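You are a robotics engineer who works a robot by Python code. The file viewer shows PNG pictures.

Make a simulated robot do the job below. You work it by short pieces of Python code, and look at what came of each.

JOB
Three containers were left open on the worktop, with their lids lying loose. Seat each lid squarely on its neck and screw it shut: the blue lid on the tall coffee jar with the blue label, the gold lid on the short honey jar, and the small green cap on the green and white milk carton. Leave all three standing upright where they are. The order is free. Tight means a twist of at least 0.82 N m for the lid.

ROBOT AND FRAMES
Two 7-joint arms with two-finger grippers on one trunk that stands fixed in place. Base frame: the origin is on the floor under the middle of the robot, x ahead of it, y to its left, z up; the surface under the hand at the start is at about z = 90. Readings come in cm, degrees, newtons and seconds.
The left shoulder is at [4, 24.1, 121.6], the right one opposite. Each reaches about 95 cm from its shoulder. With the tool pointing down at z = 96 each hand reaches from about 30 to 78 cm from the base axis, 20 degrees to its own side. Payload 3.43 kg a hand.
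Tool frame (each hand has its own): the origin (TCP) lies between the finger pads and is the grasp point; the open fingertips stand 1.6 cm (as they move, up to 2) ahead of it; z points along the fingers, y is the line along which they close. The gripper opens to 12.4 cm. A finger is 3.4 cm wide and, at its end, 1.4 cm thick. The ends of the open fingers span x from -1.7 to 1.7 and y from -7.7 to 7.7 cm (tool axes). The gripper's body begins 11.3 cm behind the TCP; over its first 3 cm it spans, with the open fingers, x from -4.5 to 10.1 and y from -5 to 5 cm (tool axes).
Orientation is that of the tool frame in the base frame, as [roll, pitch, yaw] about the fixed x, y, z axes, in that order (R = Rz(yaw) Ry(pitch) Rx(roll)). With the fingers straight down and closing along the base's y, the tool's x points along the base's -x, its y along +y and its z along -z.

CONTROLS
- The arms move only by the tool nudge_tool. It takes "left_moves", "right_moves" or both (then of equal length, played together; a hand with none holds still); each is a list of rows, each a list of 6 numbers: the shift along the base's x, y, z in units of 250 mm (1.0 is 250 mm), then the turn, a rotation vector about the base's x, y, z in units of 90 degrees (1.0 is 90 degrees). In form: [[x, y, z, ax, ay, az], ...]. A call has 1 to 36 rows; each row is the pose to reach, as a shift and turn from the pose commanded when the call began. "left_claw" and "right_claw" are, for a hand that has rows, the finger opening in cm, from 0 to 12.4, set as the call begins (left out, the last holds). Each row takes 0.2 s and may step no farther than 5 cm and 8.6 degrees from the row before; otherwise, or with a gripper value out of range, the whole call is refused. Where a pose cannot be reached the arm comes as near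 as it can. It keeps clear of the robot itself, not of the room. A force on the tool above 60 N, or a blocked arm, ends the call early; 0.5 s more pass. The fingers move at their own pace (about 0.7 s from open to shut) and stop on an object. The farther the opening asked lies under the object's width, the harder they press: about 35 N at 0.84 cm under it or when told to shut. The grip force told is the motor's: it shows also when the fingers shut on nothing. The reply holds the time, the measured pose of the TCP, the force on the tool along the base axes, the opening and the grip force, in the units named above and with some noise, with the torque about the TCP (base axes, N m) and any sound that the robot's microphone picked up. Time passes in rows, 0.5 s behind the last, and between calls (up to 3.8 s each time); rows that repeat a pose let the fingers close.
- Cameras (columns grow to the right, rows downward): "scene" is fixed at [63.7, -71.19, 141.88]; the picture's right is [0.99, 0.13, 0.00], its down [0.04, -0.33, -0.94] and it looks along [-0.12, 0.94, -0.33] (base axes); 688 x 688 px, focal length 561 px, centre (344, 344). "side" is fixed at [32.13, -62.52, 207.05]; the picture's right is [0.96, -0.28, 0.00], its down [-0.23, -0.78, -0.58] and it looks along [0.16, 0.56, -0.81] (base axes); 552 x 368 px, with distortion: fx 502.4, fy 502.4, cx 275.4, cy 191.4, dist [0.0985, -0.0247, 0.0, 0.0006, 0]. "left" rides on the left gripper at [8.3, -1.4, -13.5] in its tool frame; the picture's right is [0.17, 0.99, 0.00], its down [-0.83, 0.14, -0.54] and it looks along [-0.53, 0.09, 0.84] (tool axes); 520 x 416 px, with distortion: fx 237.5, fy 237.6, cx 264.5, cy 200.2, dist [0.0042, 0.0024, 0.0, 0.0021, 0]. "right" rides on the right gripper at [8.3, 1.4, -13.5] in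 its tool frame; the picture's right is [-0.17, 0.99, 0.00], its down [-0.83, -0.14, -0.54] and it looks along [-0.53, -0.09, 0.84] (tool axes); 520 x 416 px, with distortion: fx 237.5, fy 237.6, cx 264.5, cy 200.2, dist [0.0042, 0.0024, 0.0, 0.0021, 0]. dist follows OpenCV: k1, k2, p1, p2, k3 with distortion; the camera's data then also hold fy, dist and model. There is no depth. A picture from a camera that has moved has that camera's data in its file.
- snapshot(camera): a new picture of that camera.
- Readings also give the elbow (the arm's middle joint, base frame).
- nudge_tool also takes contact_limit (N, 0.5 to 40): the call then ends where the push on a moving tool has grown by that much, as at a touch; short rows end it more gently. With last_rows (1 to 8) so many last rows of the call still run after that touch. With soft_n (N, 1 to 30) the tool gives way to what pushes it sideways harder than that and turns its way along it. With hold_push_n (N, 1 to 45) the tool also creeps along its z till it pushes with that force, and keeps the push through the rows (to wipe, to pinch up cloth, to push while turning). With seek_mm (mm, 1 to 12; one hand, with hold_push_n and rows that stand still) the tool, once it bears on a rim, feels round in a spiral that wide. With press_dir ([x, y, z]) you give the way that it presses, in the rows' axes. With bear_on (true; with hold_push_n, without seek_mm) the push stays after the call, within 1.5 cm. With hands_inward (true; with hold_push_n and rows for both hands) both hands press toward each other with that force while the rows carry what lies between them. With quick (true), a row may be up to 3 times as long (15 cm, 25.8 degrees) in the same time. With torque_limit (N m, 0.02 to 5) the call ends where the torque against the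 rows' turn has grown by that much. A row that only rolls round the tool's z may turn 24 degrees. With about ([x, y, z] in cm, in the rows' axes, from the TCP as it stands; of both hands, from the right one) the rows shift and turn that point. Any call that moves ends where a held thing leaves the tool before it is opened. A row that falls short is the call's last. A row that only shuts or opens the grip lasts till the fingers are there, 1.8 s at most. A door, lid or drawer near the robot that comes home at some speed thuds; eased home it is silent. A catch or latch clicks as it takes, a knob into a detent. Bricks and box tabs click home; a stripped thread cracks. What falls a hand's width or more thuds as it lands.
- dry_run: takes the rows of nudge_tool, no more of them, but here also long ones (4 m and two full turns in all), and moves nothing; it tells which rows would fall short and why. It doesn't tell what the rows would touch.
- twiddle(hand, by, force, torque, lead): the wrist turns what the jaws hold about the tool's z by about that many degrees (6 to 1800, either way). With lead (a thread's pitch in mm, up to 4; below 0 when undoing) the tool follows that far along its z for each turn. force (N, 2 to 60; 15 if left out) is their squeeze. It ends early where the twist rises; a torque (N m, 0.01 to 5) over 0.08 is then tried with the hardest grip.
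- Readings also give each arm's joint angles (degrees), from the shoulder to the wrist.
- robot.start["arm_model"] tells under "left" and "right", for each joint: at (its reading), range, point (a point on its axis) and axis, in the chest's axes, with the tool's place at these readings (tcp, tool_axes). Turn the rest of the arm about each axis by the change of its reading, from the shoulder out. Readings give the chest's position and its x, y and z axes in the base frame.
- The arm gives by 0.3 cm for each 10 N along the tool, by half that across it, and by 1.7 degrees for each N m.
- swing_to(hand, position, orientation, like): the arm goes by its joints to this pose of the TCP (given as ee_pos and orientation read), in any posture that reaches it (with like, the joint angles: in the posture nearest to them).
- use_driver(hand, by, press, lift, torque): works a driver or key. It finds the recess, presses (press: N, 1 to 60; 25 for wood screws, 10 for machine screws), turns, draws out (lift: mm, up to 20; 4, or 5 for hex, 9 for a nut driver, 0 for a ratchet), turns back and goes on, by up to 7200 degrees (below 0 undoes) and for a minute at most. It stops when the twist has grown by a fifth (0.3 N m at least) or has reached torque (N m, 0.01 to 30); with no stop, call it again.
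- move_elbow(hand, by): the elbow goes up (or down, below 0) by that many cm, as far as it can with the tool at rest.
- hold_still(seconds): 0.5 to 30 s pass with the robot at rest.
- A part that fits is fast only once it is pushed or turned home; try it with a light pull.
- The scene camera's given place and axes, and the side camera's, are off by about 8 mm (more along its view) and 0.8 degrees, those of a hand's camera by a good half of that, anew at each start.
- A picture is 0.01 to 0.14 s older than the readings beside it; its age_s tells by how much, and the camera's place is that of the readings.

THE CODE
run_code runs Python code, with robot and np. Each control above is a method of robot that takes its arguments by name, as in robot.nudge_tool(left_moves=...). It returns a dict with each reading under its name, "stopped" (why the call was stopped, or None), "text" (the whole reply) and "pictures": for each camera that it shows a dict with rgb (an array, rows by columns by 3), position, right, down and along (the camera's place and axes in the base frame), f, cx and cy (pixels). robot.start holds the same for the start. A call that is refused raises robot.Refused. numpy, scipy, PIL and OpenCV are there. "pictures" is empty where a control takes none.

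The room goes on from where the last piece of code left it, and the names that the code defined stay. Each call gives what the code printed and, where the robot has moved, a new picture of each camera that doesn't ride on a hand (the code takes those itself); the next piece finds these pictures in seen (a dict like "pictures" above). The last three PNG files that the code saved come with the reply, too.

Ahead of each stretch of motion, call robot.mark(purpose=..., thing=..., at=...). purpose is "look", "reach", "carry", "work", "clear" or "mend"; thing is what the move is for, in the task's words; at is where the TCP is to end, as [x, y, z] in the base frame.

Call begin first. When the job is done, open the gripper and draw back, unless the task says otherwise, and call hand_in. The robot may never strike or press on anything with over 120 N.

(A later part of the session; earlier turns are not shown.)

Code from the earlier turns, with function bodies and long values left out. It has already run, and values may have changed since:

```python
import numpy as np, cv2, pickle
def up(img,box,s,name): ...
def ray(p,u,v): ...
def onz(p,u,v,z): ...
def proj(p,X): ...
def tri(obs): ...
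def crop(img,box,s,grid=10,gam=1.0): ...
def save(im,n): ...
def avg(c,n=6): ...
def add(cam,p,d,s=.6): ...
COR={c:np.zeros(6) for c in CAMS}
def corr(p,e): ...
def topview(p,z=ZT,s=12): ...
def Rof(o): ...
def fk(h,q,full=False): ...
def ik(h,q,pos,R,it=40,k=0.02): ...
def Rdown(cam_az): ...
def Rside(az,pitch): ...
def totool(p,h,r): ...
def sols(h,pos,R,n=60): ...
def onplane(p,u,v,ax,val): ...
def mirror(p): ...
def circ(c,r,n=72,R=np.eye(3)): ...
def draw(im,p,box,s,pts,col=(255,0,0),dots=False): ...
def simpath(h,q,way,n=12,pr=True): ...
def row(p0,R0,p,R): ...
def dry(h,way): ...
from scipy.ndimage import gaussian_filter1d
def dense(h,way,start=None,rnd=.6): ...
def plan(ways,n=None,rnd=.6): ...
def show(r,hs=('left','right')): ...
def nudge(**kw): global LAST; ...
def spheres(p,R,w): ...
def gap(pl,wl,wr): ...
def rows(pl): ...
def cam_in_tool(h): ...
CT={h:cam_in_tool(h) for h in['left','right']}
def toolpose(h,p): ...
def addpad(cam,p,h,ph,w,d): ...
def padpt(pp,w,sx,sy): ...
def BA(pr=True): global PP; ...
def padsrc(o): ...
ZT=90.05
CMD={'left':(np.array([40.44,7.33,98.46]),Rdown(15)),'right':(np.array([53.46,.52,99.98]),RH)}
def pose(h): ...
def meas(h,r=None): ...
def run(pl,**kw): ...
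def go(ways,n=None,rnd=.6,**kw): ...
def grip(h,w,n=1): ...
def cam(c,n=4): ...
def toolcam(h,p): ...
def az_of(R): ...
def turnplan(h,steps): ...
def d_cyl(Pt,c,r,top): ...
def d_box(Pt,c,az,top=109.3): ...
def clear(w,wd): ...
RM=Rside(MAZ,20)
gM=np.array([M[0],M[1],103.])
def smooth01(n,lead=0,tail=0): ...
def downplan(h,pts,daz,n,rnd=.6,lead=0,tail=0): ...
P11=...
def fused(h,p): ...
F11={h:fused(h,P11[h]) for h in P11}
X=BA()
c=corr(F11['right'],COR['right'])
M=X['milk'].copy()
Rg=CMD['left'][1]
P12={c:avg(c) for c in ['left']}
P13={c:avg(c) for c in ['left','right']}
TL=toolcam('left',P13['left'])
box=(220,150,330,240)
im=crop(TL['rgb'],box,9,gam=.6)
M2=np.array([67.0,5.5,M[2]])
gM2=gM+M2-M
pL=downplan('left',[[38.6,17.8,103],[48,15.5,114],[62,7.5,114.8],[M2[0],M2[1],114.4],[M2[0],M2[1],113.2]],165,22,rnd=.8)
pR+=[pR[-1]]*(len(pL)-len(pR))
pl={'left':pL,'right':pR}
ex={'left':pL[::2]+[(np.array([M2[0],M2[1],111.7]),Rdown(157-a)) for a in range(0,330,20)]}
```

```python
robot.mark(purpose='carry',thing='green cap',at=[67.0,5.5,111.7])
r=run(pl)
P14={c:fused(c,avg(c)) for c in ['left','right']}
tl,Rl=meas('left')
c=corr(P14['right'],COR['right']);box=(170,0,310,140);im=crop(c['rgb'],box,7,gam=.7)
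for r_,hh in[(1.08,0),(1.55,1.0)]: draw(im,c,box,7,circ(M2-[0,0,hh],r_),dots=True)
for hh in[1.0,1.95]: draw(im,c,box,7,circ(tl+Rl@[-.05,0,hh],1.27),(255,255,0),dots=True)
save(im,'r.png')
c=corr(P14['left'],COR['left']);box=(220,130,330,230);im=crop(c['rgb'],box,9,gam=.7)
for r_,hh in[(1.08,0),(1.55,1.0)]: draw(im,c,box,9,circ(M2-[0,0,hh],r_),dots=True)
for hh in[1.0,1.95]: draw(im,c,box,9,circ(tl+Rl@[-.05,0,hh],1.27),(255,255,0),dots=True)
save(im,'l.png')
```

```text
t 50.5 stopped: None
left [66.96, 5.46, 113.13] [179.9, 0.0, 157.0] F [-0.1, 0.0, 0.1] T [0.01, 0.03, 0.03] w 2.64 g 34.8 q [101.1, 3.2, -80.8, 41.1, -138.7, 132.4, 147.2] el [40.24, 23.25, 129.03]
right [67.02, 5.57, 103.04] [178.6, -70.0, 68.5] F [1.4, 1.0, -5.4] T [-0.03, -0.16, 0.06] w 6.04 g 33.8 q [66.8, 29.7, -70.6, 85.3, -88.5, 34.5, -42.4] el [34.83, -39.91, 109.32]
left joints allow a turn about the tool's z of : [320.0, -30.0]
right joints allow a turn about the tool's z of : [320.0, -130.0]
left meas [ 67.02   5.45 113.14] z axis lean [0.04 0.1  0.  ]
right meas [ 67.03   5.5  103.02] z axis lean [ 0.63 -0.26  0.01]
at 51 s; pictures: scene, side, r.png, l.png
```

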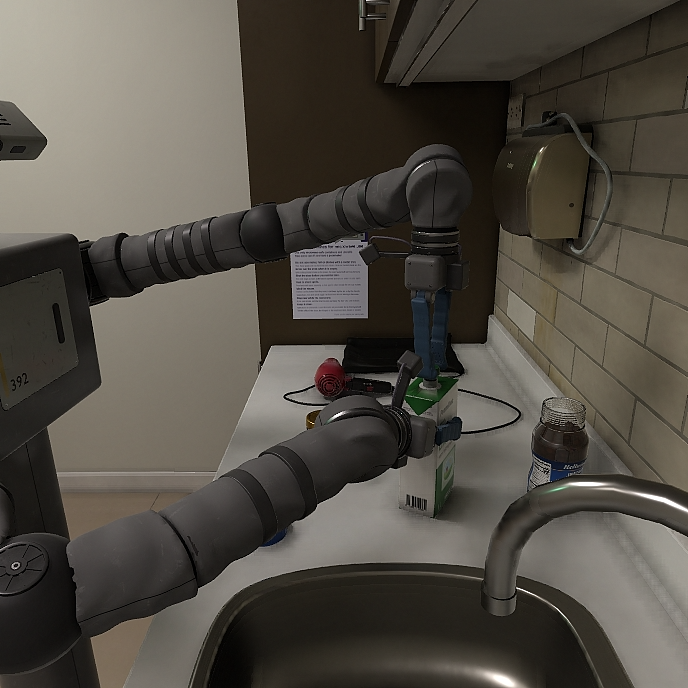

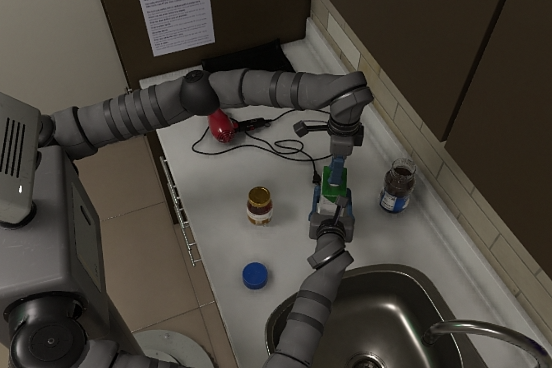

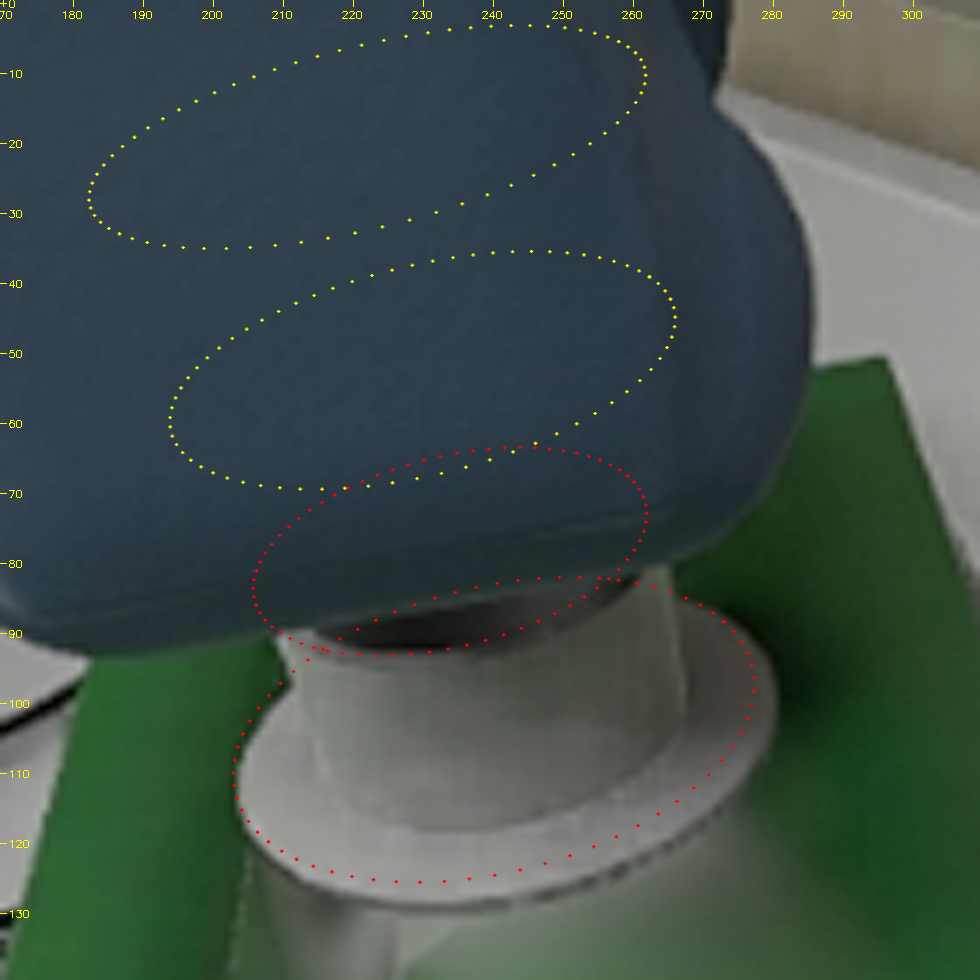

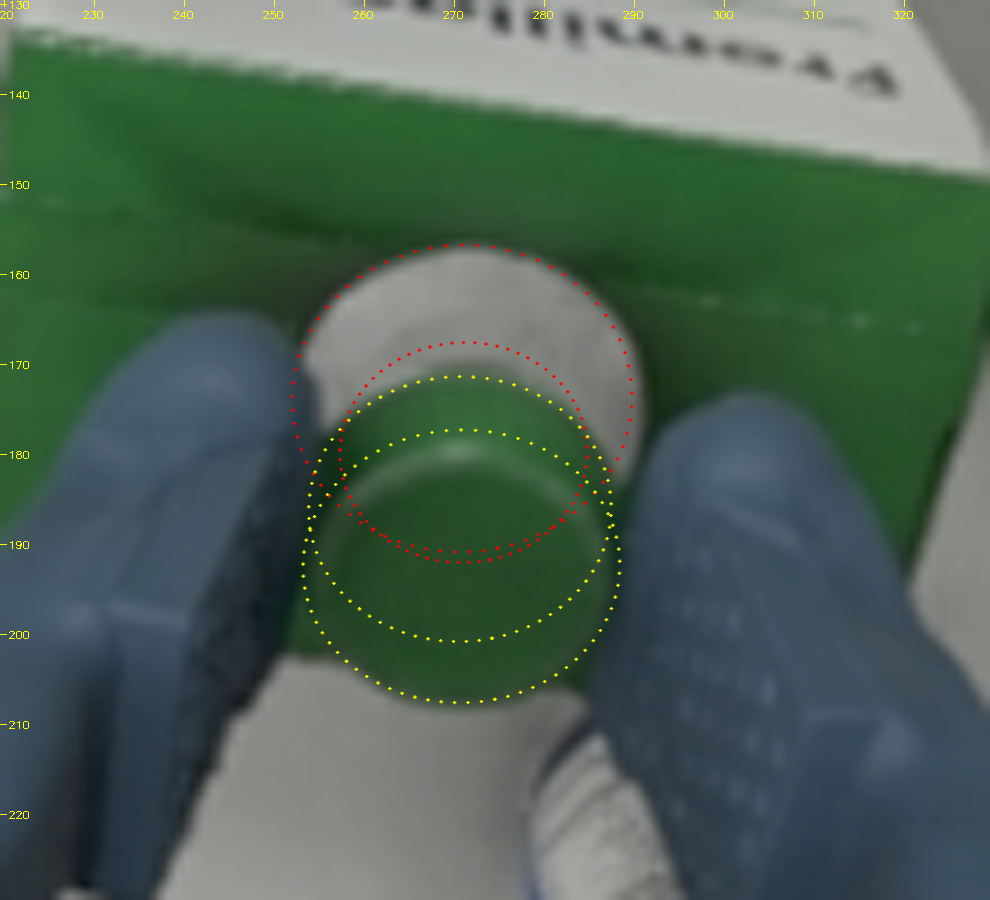

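```python
tx,ty=67.07,5.58;Rg=CMD['left'][1]
pl={'left':[(np.array([tx,ty,z]),Rg) for z in [112.85,112.5,112.25,112.05,111.87,111.7,111.55,111.4,111.25,111.1]]}
r=run(pl,contact_limit=4)
P15={c:fused(c,avg(c)) for c in ['left','right']}
tl,Rl=meas('left')
c=corr(P15['right'],COR['right']);box=(150,20,330,180);im=crop(c['rgb'],box,5,gam=.7)
save(im,'r.png')
c=corr(P15['left'],COR['left']);box=(220,130,330,230);im=crop(c['rgb'],box,9,gam=.7)
for r_,hh in[(1.57,1.0)]: draw(im,c,box,9,circ([67.1,5.53,M[2]-hh],r_),dots=True)
for hh in[1.0,1.95]: draw(im,c,box,9,circ(tl+Rl@[0,0,hh],1.27),(255,255,0),dots=True)
save(im,'l.png')
```

```text
t 52.2 stopped: stopped in row 6 (left hand): the force on the tool changed by as much as was asked; the commanded pose now lies on the row's line, as far along as the tool got
left [67.15, 5.59, 112.15] [179.9, 0.1, 157.0] F [-0.1, -0.1, 0.1] T [-0.05, 0.0, 0.0] w 2.64 g 35.2 q [100.0, 3.8, -80.5, 42.1, -138.8, 131.3, 148.1] el [39.97, 23.6, 128.53]
right [67.04, 5.58, 103.06] [178.9, -69.9, 68.2] F [0.5, 0.3, -7.0] T [-0.02, -0.06, -0.03] w 6.04 g 34.2 q [66.9, 29.6, -70.6, 85.2, -88.4, 34.7, -42.4] el [34.91, -40.01, 109.46]
left joints allow a turn about the tool's z of : [320.0, -30.0]
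stopped in row 6 (left hand) : the force on the tool changed by as much as was asked; the commanded pose now lies on the row's line, as far along as the tool got
left meas [ 67.17   5.58 112.16] z axis lean [0.14 0.11 0.  ]
at 52 s; pictures: scene, side, r.png, l.png
```

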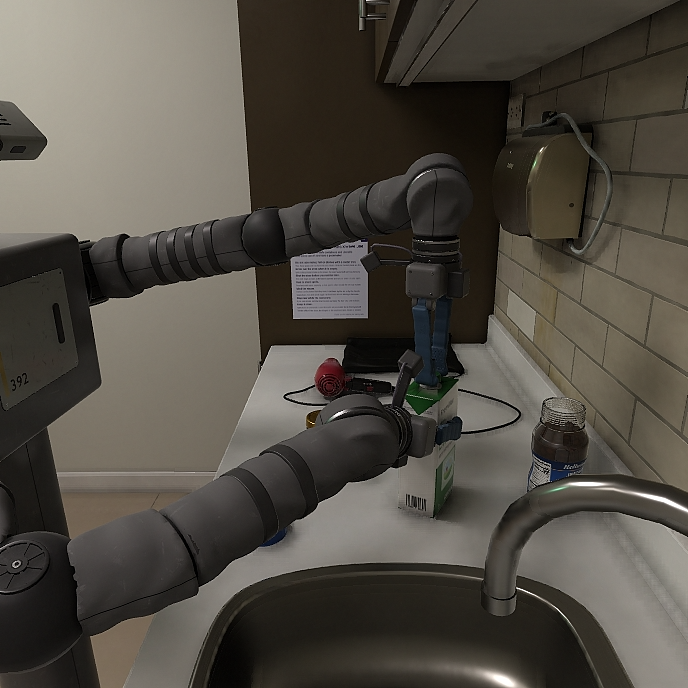

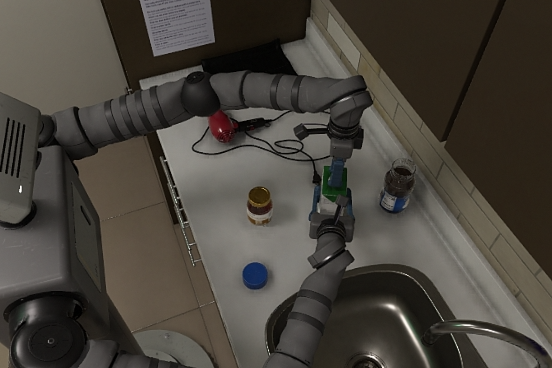

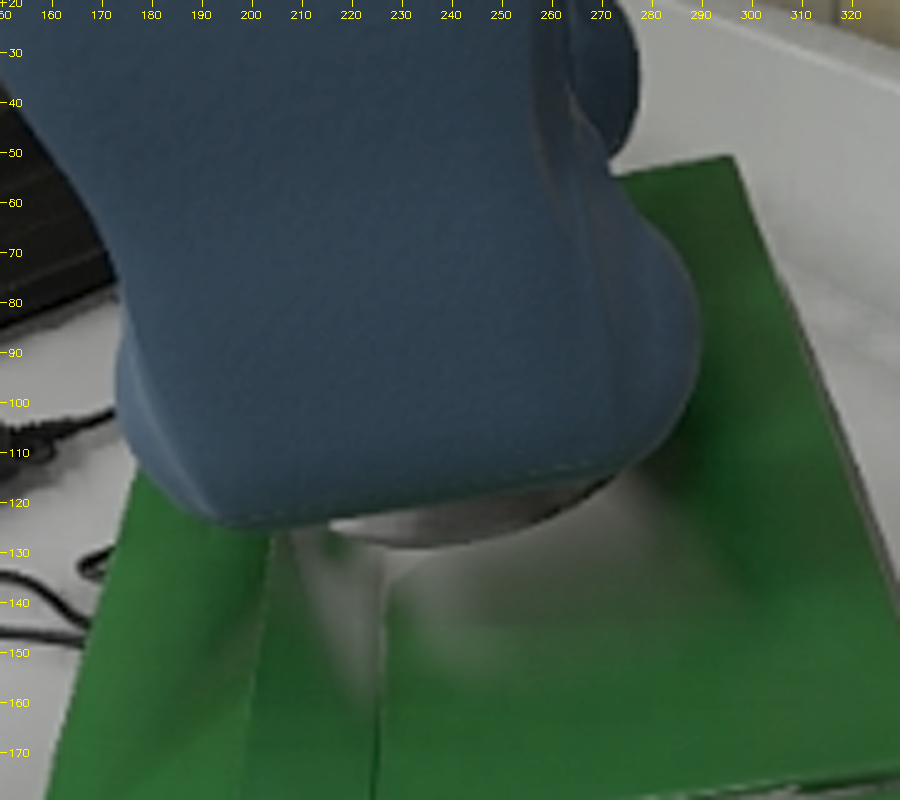

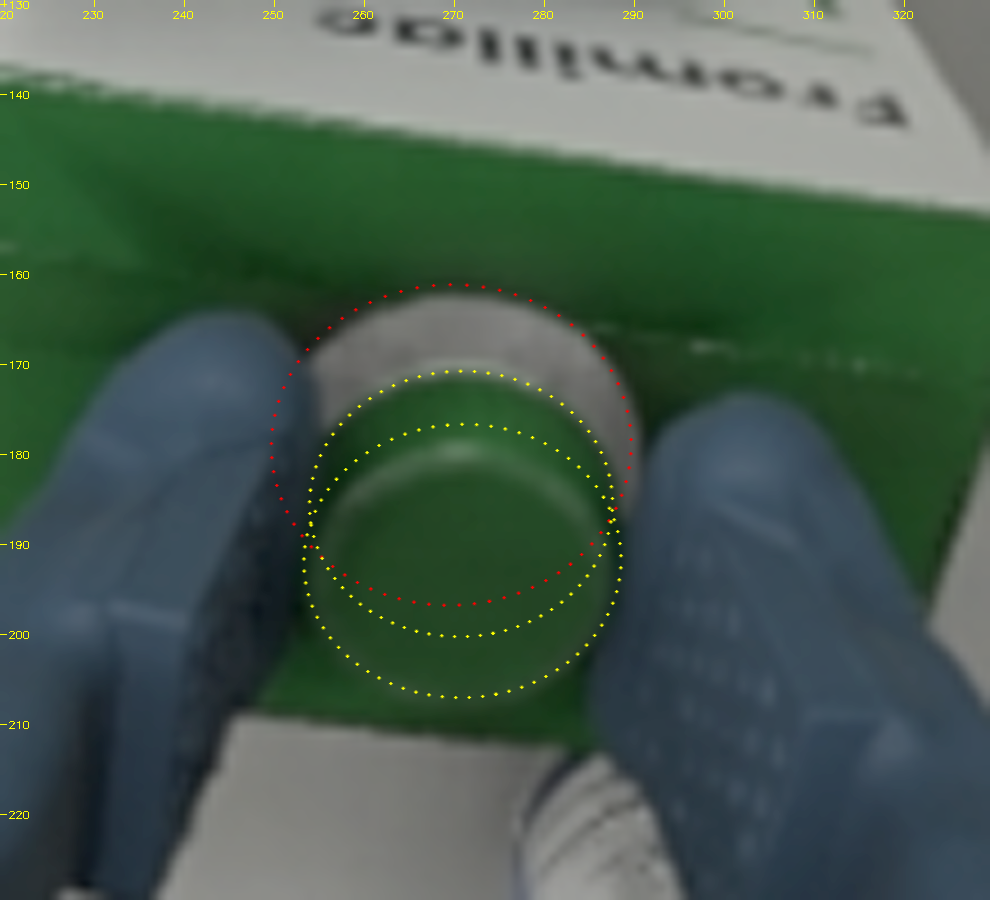

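```python
c=corr(P15['right'],COR['right'])
def intool(c,t,R):
    q=dict(c);q['position']=R.T@(c['position']-t)
    for k in['right','down','along']:q[k]=R.T@c[k]
    return q
ct=intool(c,tl,Rl);print(ct['position'])
a=onplane(ct,172.3,95,1,-2.0);b=onplane(ct,289.3,85,1,-2.0);print(a,b,(a+b)/2)
a=onplane(ct,203.2,111,1,0);b=onplane(ct,280.3,99,1,0);print(a,b,(a+b)/2)
a=onplane(ct,207.7,86,1,0);b=onplane(ct,264.5,76,1,0);print(a,b,(a+b)/2)
```

```text
[-1.1958428  -9.23512777 -2.38823795]
[ 1.86500503 -2.          1.16574855] [-1.78566117 -2.          1.49856495] [ 0.03967193 -2.          1.33215675]
[1.75849777 0.         3.0434696 ] [-1.54154978  0.          3.09560627] [0.10847399 0.         3.06953794]
[1.21205317 0.         2.04587835] [-1.03128134  0.          2.05526202] [0.09038592 0.         2.05057019]
at 52 s; pictures: none, as the robot has not moved
```

```python
robot.mark(purpose='work',thing='green cap',at=[67.1,5.55,111.6])
r=run({'left':[CMD['left']]*3},hold_push_n=8,seek_mm=2.5)
P16={c:fused(c,avg(c)) for c in ['left','right']}
tl,Rl=meas('left')
save(np.hstack([crop(p['right']['rgb'],(150,20,330,180),4,gam=.7) for p in(P15,P16)]),'r.png')
save(np.hstack([crop(p['left']['rgb'],(230,140,320,230),8,gam=.7) for p in(P15,P16)]),'l.png')
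```

```text
t 69.5 stopped: None
left [67.0, 5.52, 111.82] [179.7, 0.3, 155.9] F [2.7, -1.2, 8.0] T [0.06, -0.05, 0.05] w 2.64 g 35.2 q [100.0, 4.6, -81.5, 44.1, -137.0, 130.0, 149.1] el [40.13, 24.06, 128.49]
right [66.97, 5.54, 103.04] [178.3, -70.1, 68.6] F [-1.1, -0.8, -6.0] T [0.06, -0.05, 0.0] w 6.04 g 34.1 q [66.7, 29.7, -70.5, 85.4, -88.4, 34.3, -42.5] el [34.98, -39.7, 109.45]
left_mean force : [-0.79, -0.11, 7.69]
right_mean force : [0.18, -0.17, -6.39]
left joints allow a turn about the tool's z of : [330.0, -30.0]
the left tool went since the first touch : [-0.14, -0.02, -0.02]
left meas [ 66.95   5.54 111.8 ] z axis lean [0.25 0.05 0.  ]
at 69 s; pictures: scene, side, r.png, l.png
```

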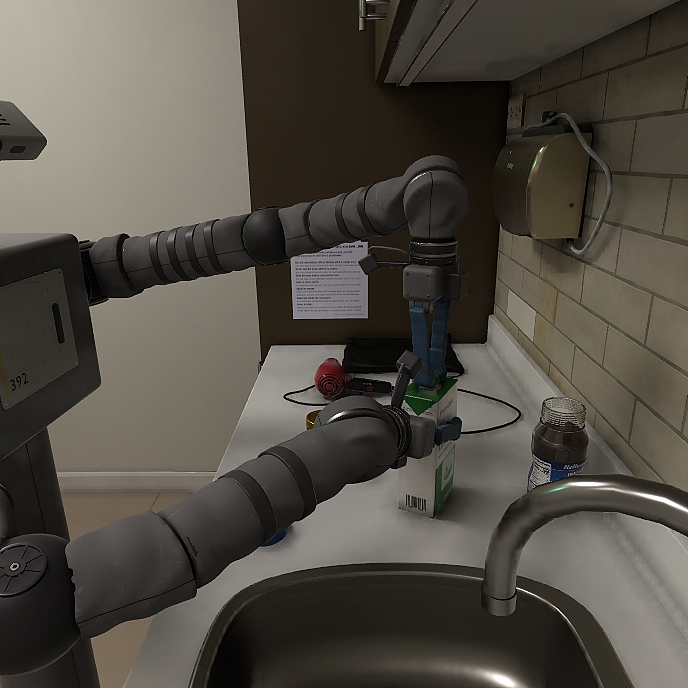

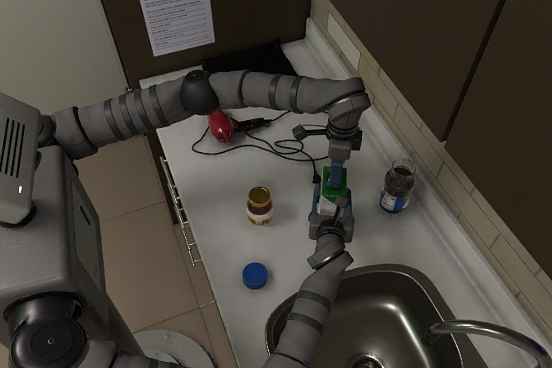

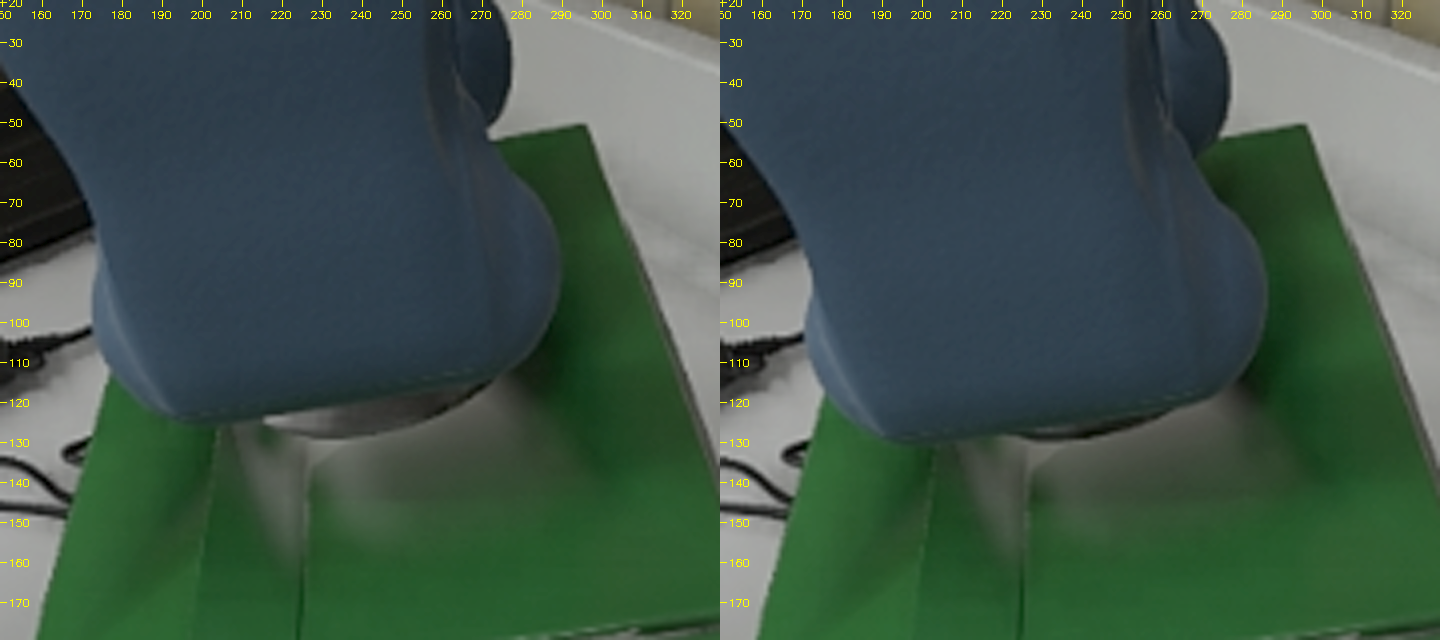

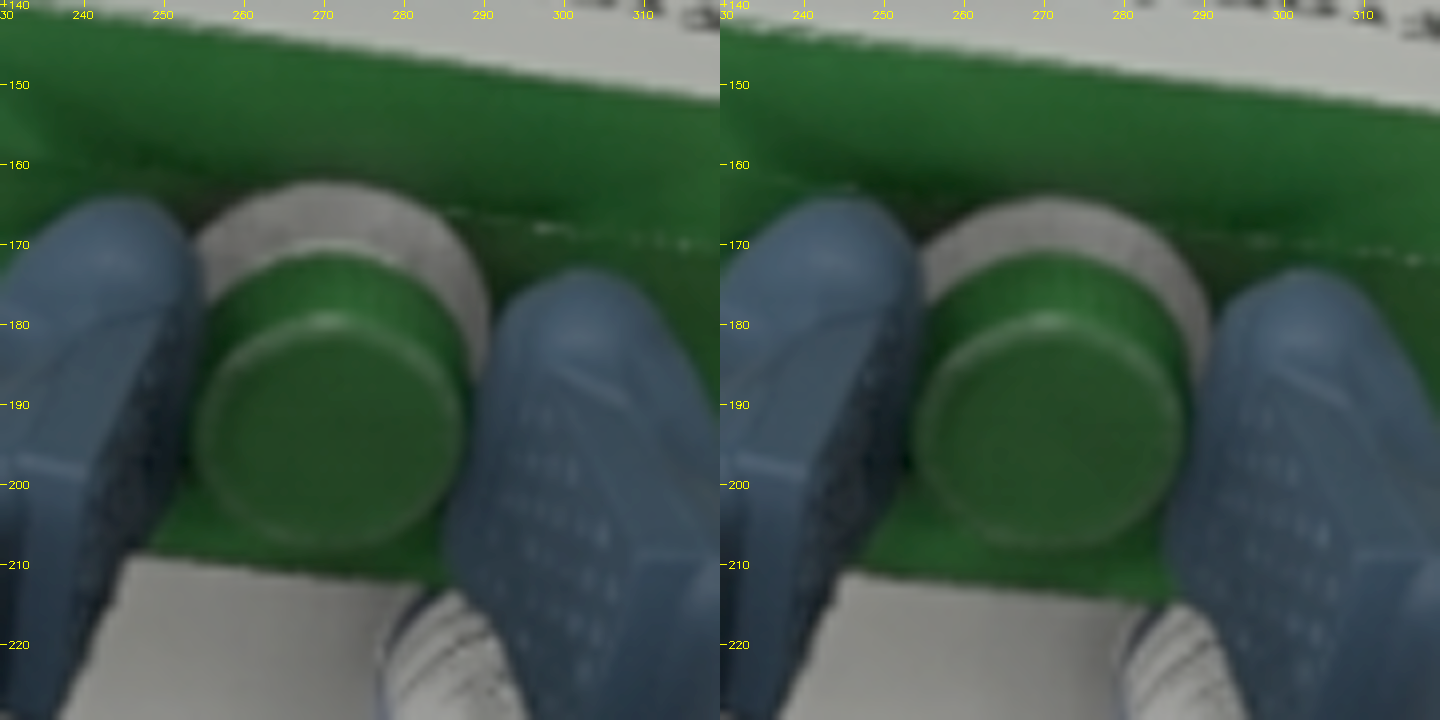

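```python
CMD['left']=(CMD['left'][0],Rdown(156.5))
pl=turnplan('left',[4,8]+[13]*22+[10,7,4])
print(gap(pl,2.6,6).min())
t=robot.dry_run(**rows(pl))['text'];print(t)
if t.startswith('every'):
    robot.mark(purpose='work',thing='green cap',at=[67.05,5.55,111.4])
    r=run(pl,hold_push_n=6,torque_limit=.35)
    P17={c:fused(c,avg(c)) for c in ['left','right']}
    save(crop(P17['right']['rgb'],(130,10,350,190),5,grid=20,gam=.7),'r.png')
    save(np.hstack([crop(p['left']['rgb'],(230,140,320,230),8,gam=.7) for p in(P16,P17)]),'l.png')
```

```text
3.5
every row is in reach
t 74.8 stopped: stopped in row 25 (left hand): the torque grew by the amount asked; the commanded pose is now the measured one
left [67.07, 5.52, 111.54] [179.5, -0.1, -120.4] F [-0.7, 0.1, 0.1] T [0.01, 0.04, -0.55] w 2.64 g 35.1 q [109.1, 3.2, -107.5, 42.5, -103.4, 115.0, -121.5] el [38.88, 23.19, 132.46]
right [67.06, 5.63, 103.04] [178.4, -70.0, 69.1] F [0.6, -1.6, -6.0] T [-0.05, -0.02, 0.54] w 6.04 g 33.8 q [66.8, 29.6, -70.3, 85.1, -87.8, 35.1, -43.7] el [34.75, -39.56, 109.34]
left joints allow a turn about the tool's z of : [50.0, -300.0]
stopped in row 25 (left hand) : the torque grew by the amount asked; the commanded pose is now the measured one
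left meas [ 67.05   5.5  111.57] z axis lean [-0.38  0.14  0.  ]
at 75 s; pictures: scene, side, r.png, l.png
```

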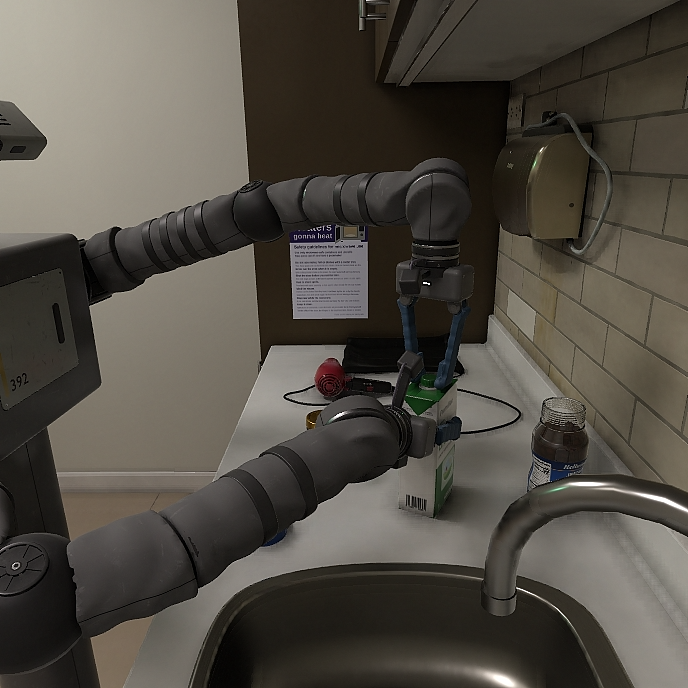

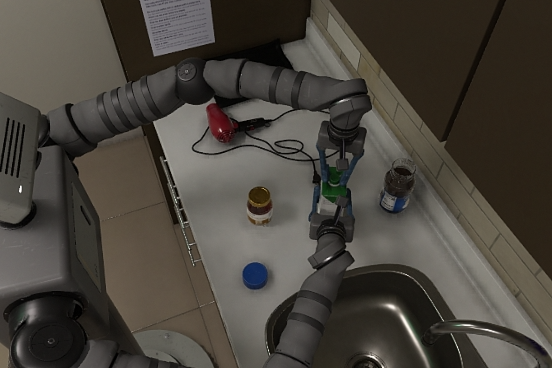

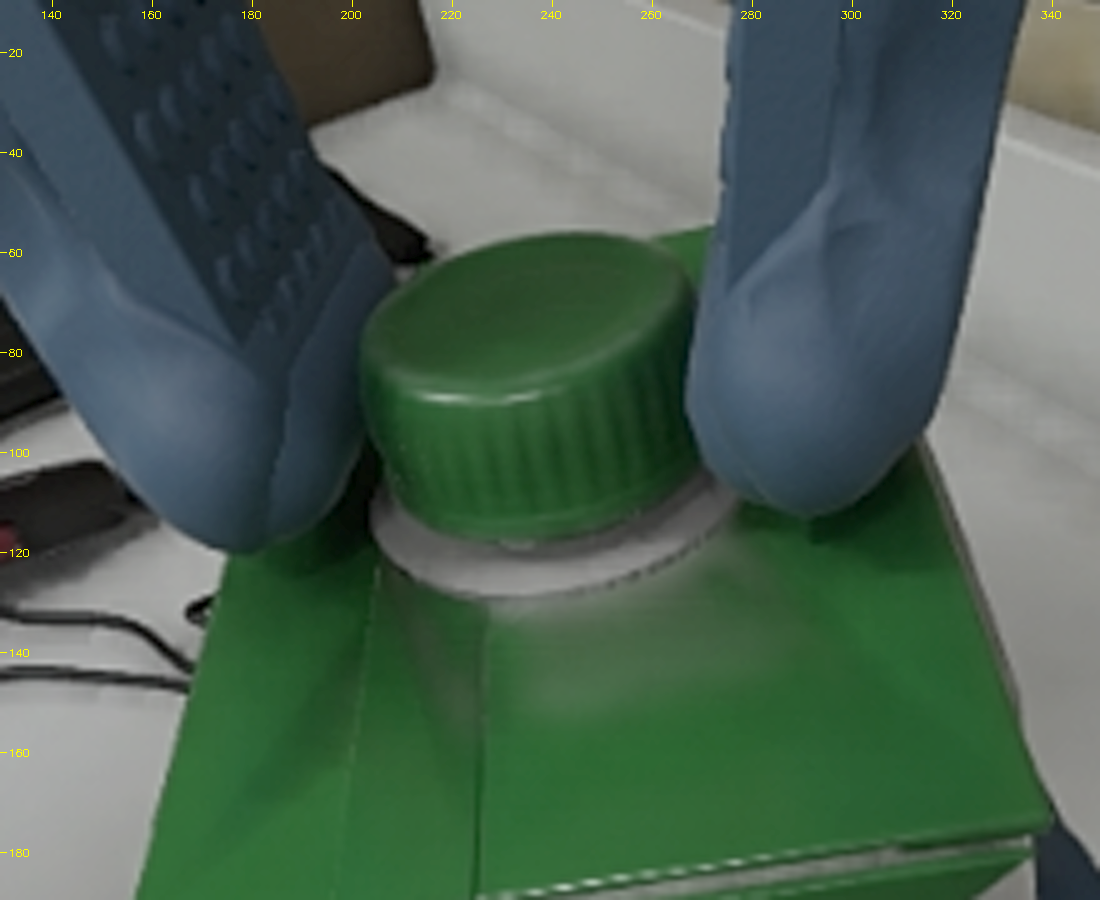

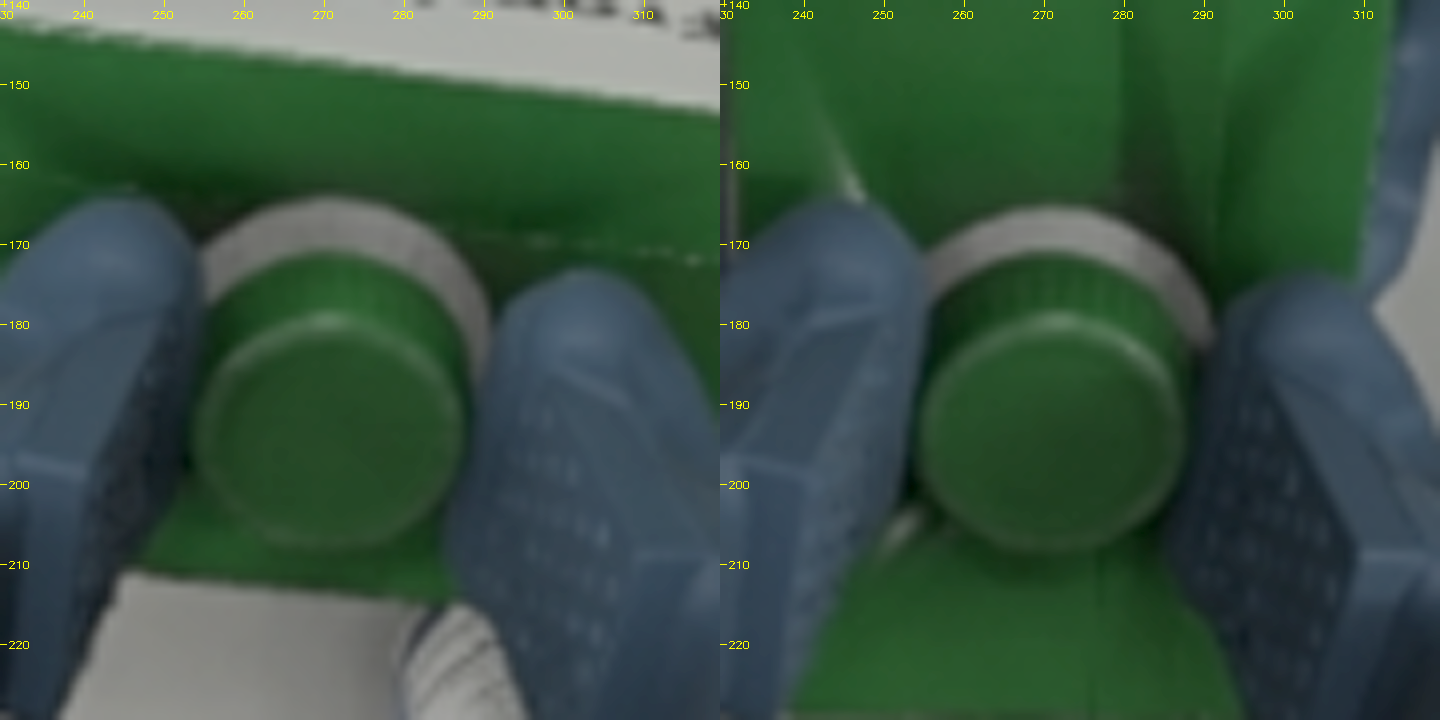

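```python
CMD['left']=(CMD['left'][0],Rdown(az_of(CMD['left'][1])))
r=run(turnplan('left',[1.5]*9),torque_limit=1.6,left_claw=1.3)
P18={c:fused(c,avg(c)) for c in ['left','right']}
save(np.hstack([crop(p['right']['rgb'],(190,45,290,135),8,gam=.7) for p in(P17,P18)]),'r.png')
save(np.hstack([crop(p['left']['rgb'],(245,160,300,215),12,gam=.7) for p in(P17,P18)]),'l.png')
```

```text
t 77.0 stopped: None
left [67.17, 5.57, 111.38] [179.5, -0.1, -132.2] F [2.4, -1.2, 0.1] T [-0.02, -0.04, 0.71] w 2.66 g 35.2 q [109.2, 2.8, -108.2, 41.8, -102.7, 114.9, -133.5] el [39.01, 23.28, 132.85]
right [67.13, 5.55, 103.0] [178.8, -70.0, 66.5] F [-3.1, 1.1, -5.0] T [0.03, 0.11, -0.76] w 6.04 g 33.5 q [67.4, 30.2, -71.9, 86.8, -91.8, 32.1, -36.5] el [34.71, -40.08, 109.62]
left joints allow a turn about the tool's z of : [40.0, -310.0]
left meas [ 67.12   5.52 111.49] z axis lean [-0.39  0.21  0.  ]
at 77 s; pictures: scene, side, r.png, l.png
```

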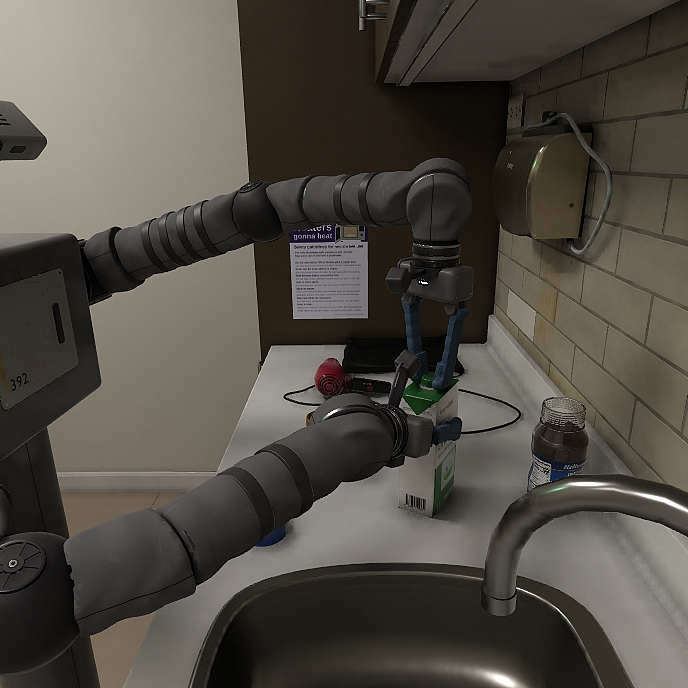

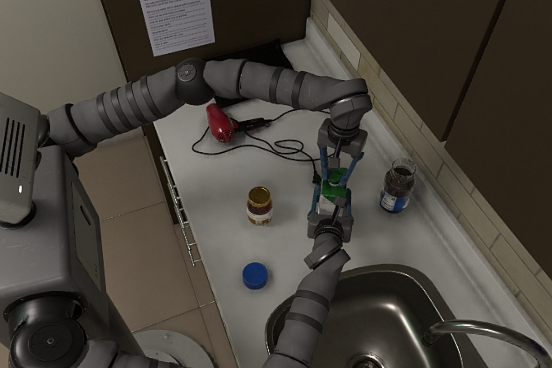

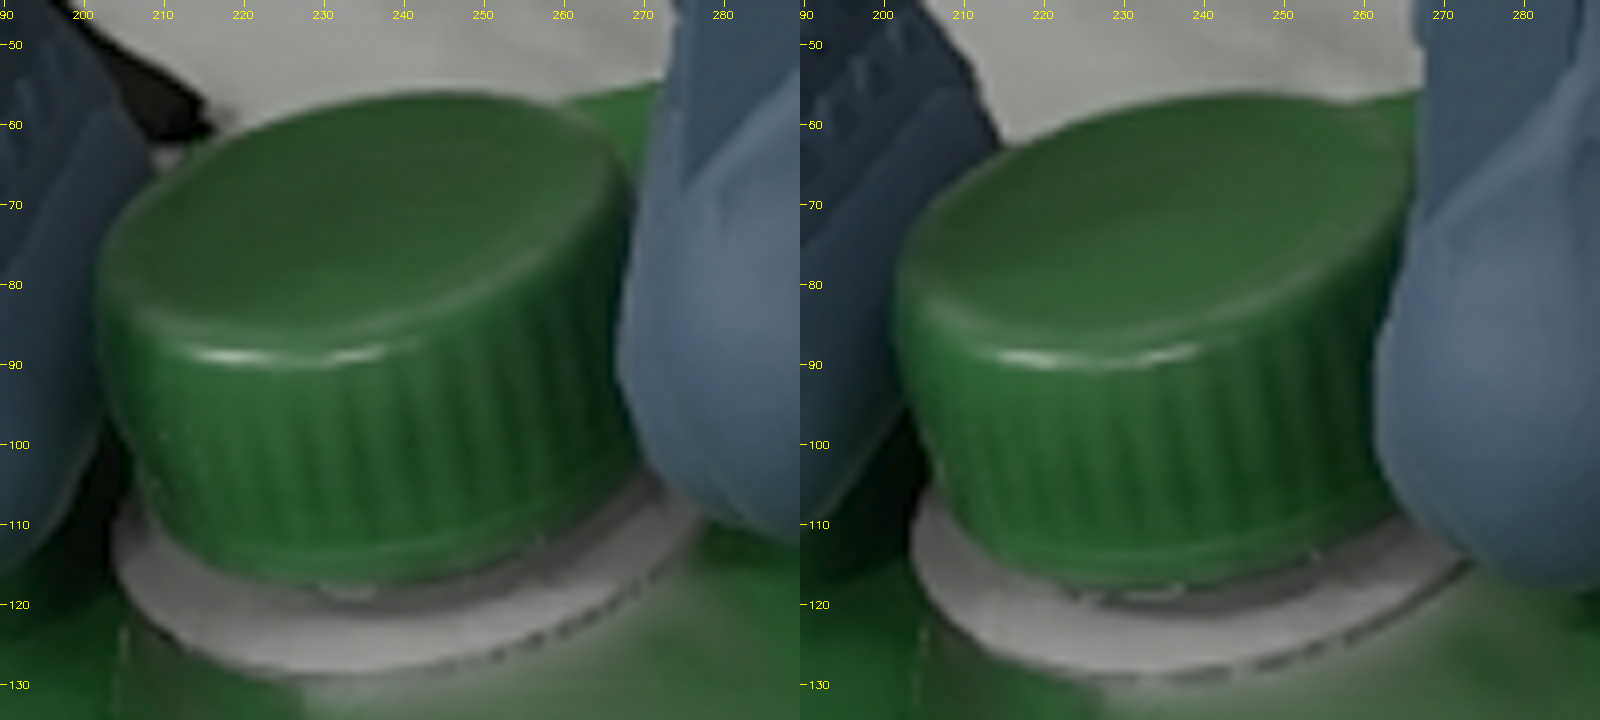

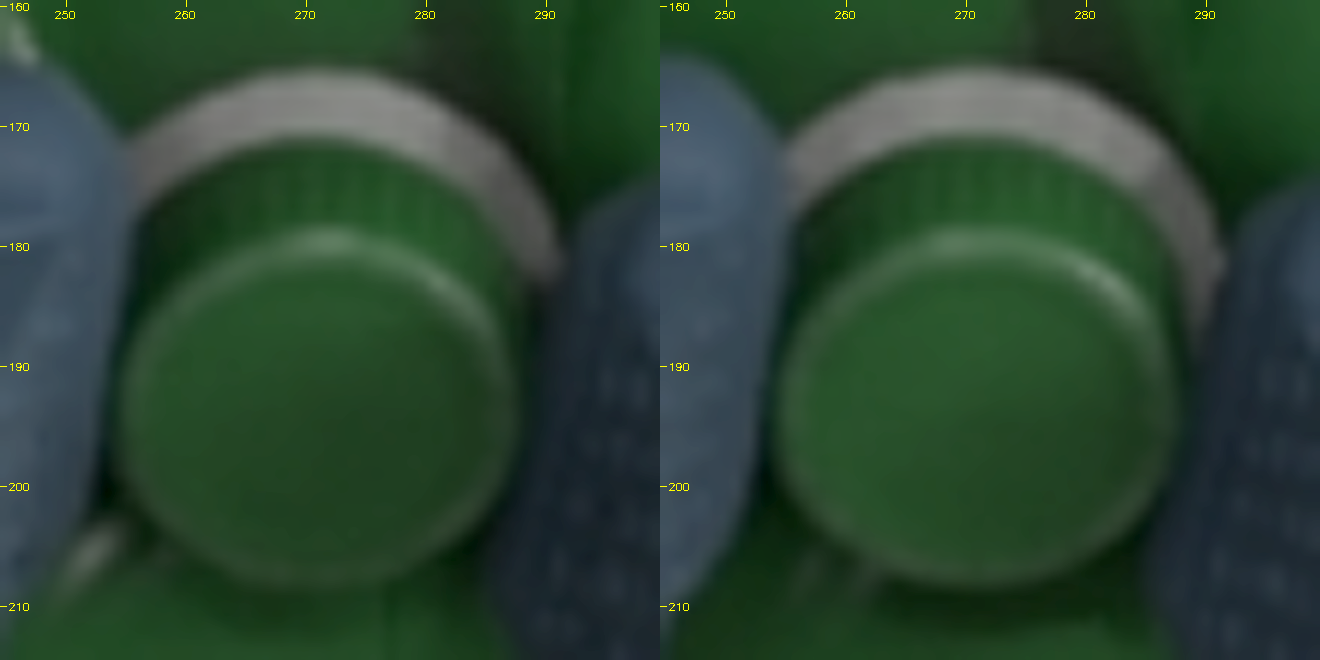

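```python
r=run(turnplan('left',[1.1]*6),torque_limit=.45,left_claw=0)
P19={c:fused(c,avg(c)) for c in ['left','right']}
save(np.hstack([crop(p['right']['rgb'],(190,45,290,135),8,gam=.7) for p in(P18,P19)]),'r.png')
save(np.hstack([crop(p['left']['rgb'],(245,160,300,215),12,gam=.7) for p in(P18,P19)]),'l.png')
```

```text
t 78.5 stopped: None
left [67.17, 5.58, 111.37] [179.9, 0.1, -138.7] F [0.9, 0.2, -0.4] T [0.0, -0.04, 0.73] w 2.71 g 35.0 q [109.3, 3.1, -108.3, 42.5, -102.4, 114.3, -139.5] el [39.04, 23.03, 132.83]
right [67.13, 5.55, 103.0] [178.8, -69.9, 66.7] F [-2.8, 2.2, -5.0] T [0.02, 0.05, -0.74] w 6.04 g 33.7 q [67.4, 30.2, -71.9, 86.8, -91.8, 32.1, -36.6] el [34.71, -40.08, 109.62]
left joints allow a turn about the tool's z of : [30.0, -320.0]
left meas [ 67.13   5.54 111.45] z axis lean [-0.08  0.15  0.  ]
at 78 s; pictures: scene, side, r.png, l.png
```

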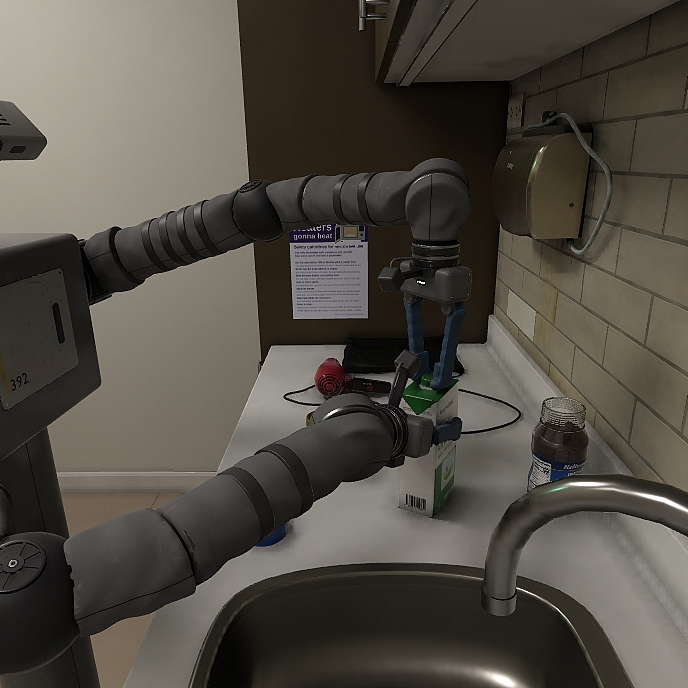

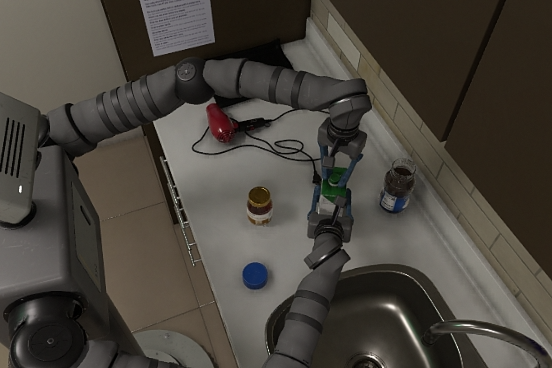

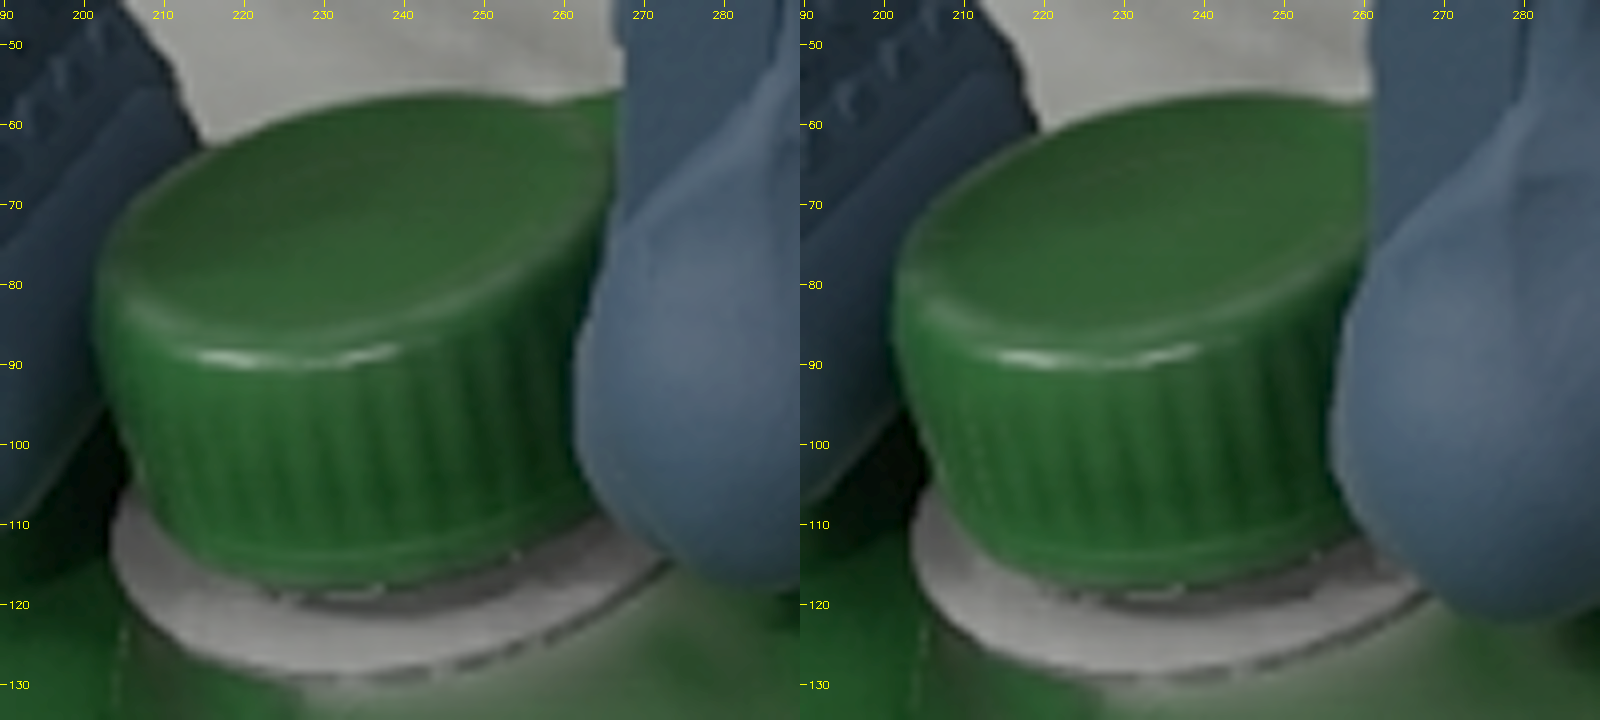

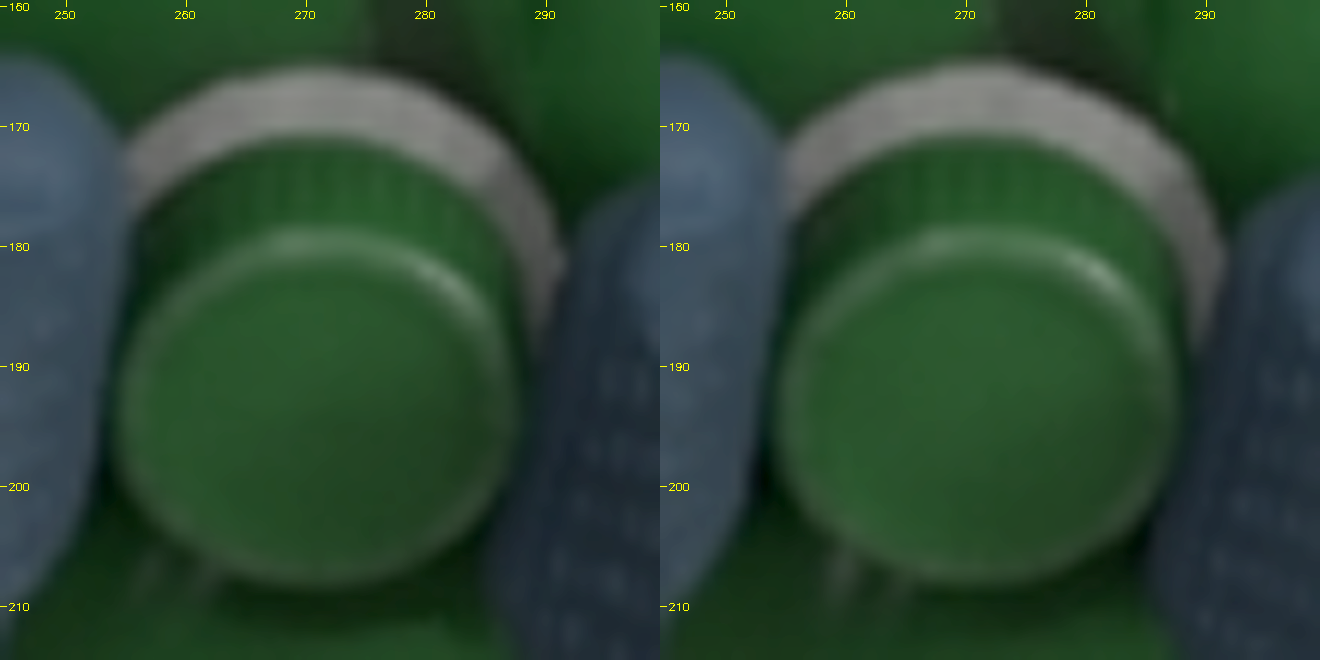

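```python
def ribs(p,cen,Rm,a0,a1,zs,r=1.26):
    A=np.radians(np.arange(a0,a1,.5));g=p['rgb'][...,1].astype(np.float32);o=[]
    for z in zs:
        uv=proj(p,cen+np.stack([r*np.cos(A),r*np.sin(A),0*A+z],1)@Rm.T).astype(np.float32)
        o.append(cv2.remap(g,uv[None,:,0],uv[None,:,1],cv2.INTER_CUBIC)[0])
    s=np.mean(o,0);return np.degrees(A),s-gaussian_filter1d(s,10)
def phase(A,s):
    ns=np.arange(24,60);c=[np.sum(s*np.hanning(len(s))*np.exp(-1j*n*np.radians(A-A.mean()))) for n in ns];k=np.argmax(np.abs(c))
    return ns[k],round(-np.degrees(np.angle(c[k]))/ns[k],2),round(abs(c[k])/len(s),2)
TR=toolcam('right',P19['right'])
Rw=RM.T  # base axes in tool
cen=None
o,d=ray(TR,236.3,79.8);up=RM.T@np.array([0,0,1.]);hh=110.29-103.04
cen=o+d*(hh-o@up)/(d@up);print(RM@cen)
for p in(P17,P18,P19):
    A,s=ribs(toolcam('right',p['right']),cen,Rw,225,290,np.linspace(-.45,0,6))
    A2,s2=ribs(toolcam('left',p['left']),np.array([-.03,0,0]),np.eye(3),-45,35,np.linspace(1.25,1.7,5))
    print('R',phase(A,s),'L',phase(A2,s2))
```

```text
[ 0.04878112 -0.24869836  7.25      ]
R (np.int64(34), np.float64(2.12), np.float64(1.06)) L (np.int64(34), np.float64(-4.9), np.float64(0.33))
R (np.int64(35), np.float64(-4.7), np.float64(1.0)) L (np.int64(34), np.float64(2.7), np.float64(0.42))
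R (np.int64(36), np.float64(-4.84), np.float64(1.07)) L (np.int64(33), np.float64(-3.92), np.float64(0.38))
at 78 s; pictures: none, as the robot has not moved
```

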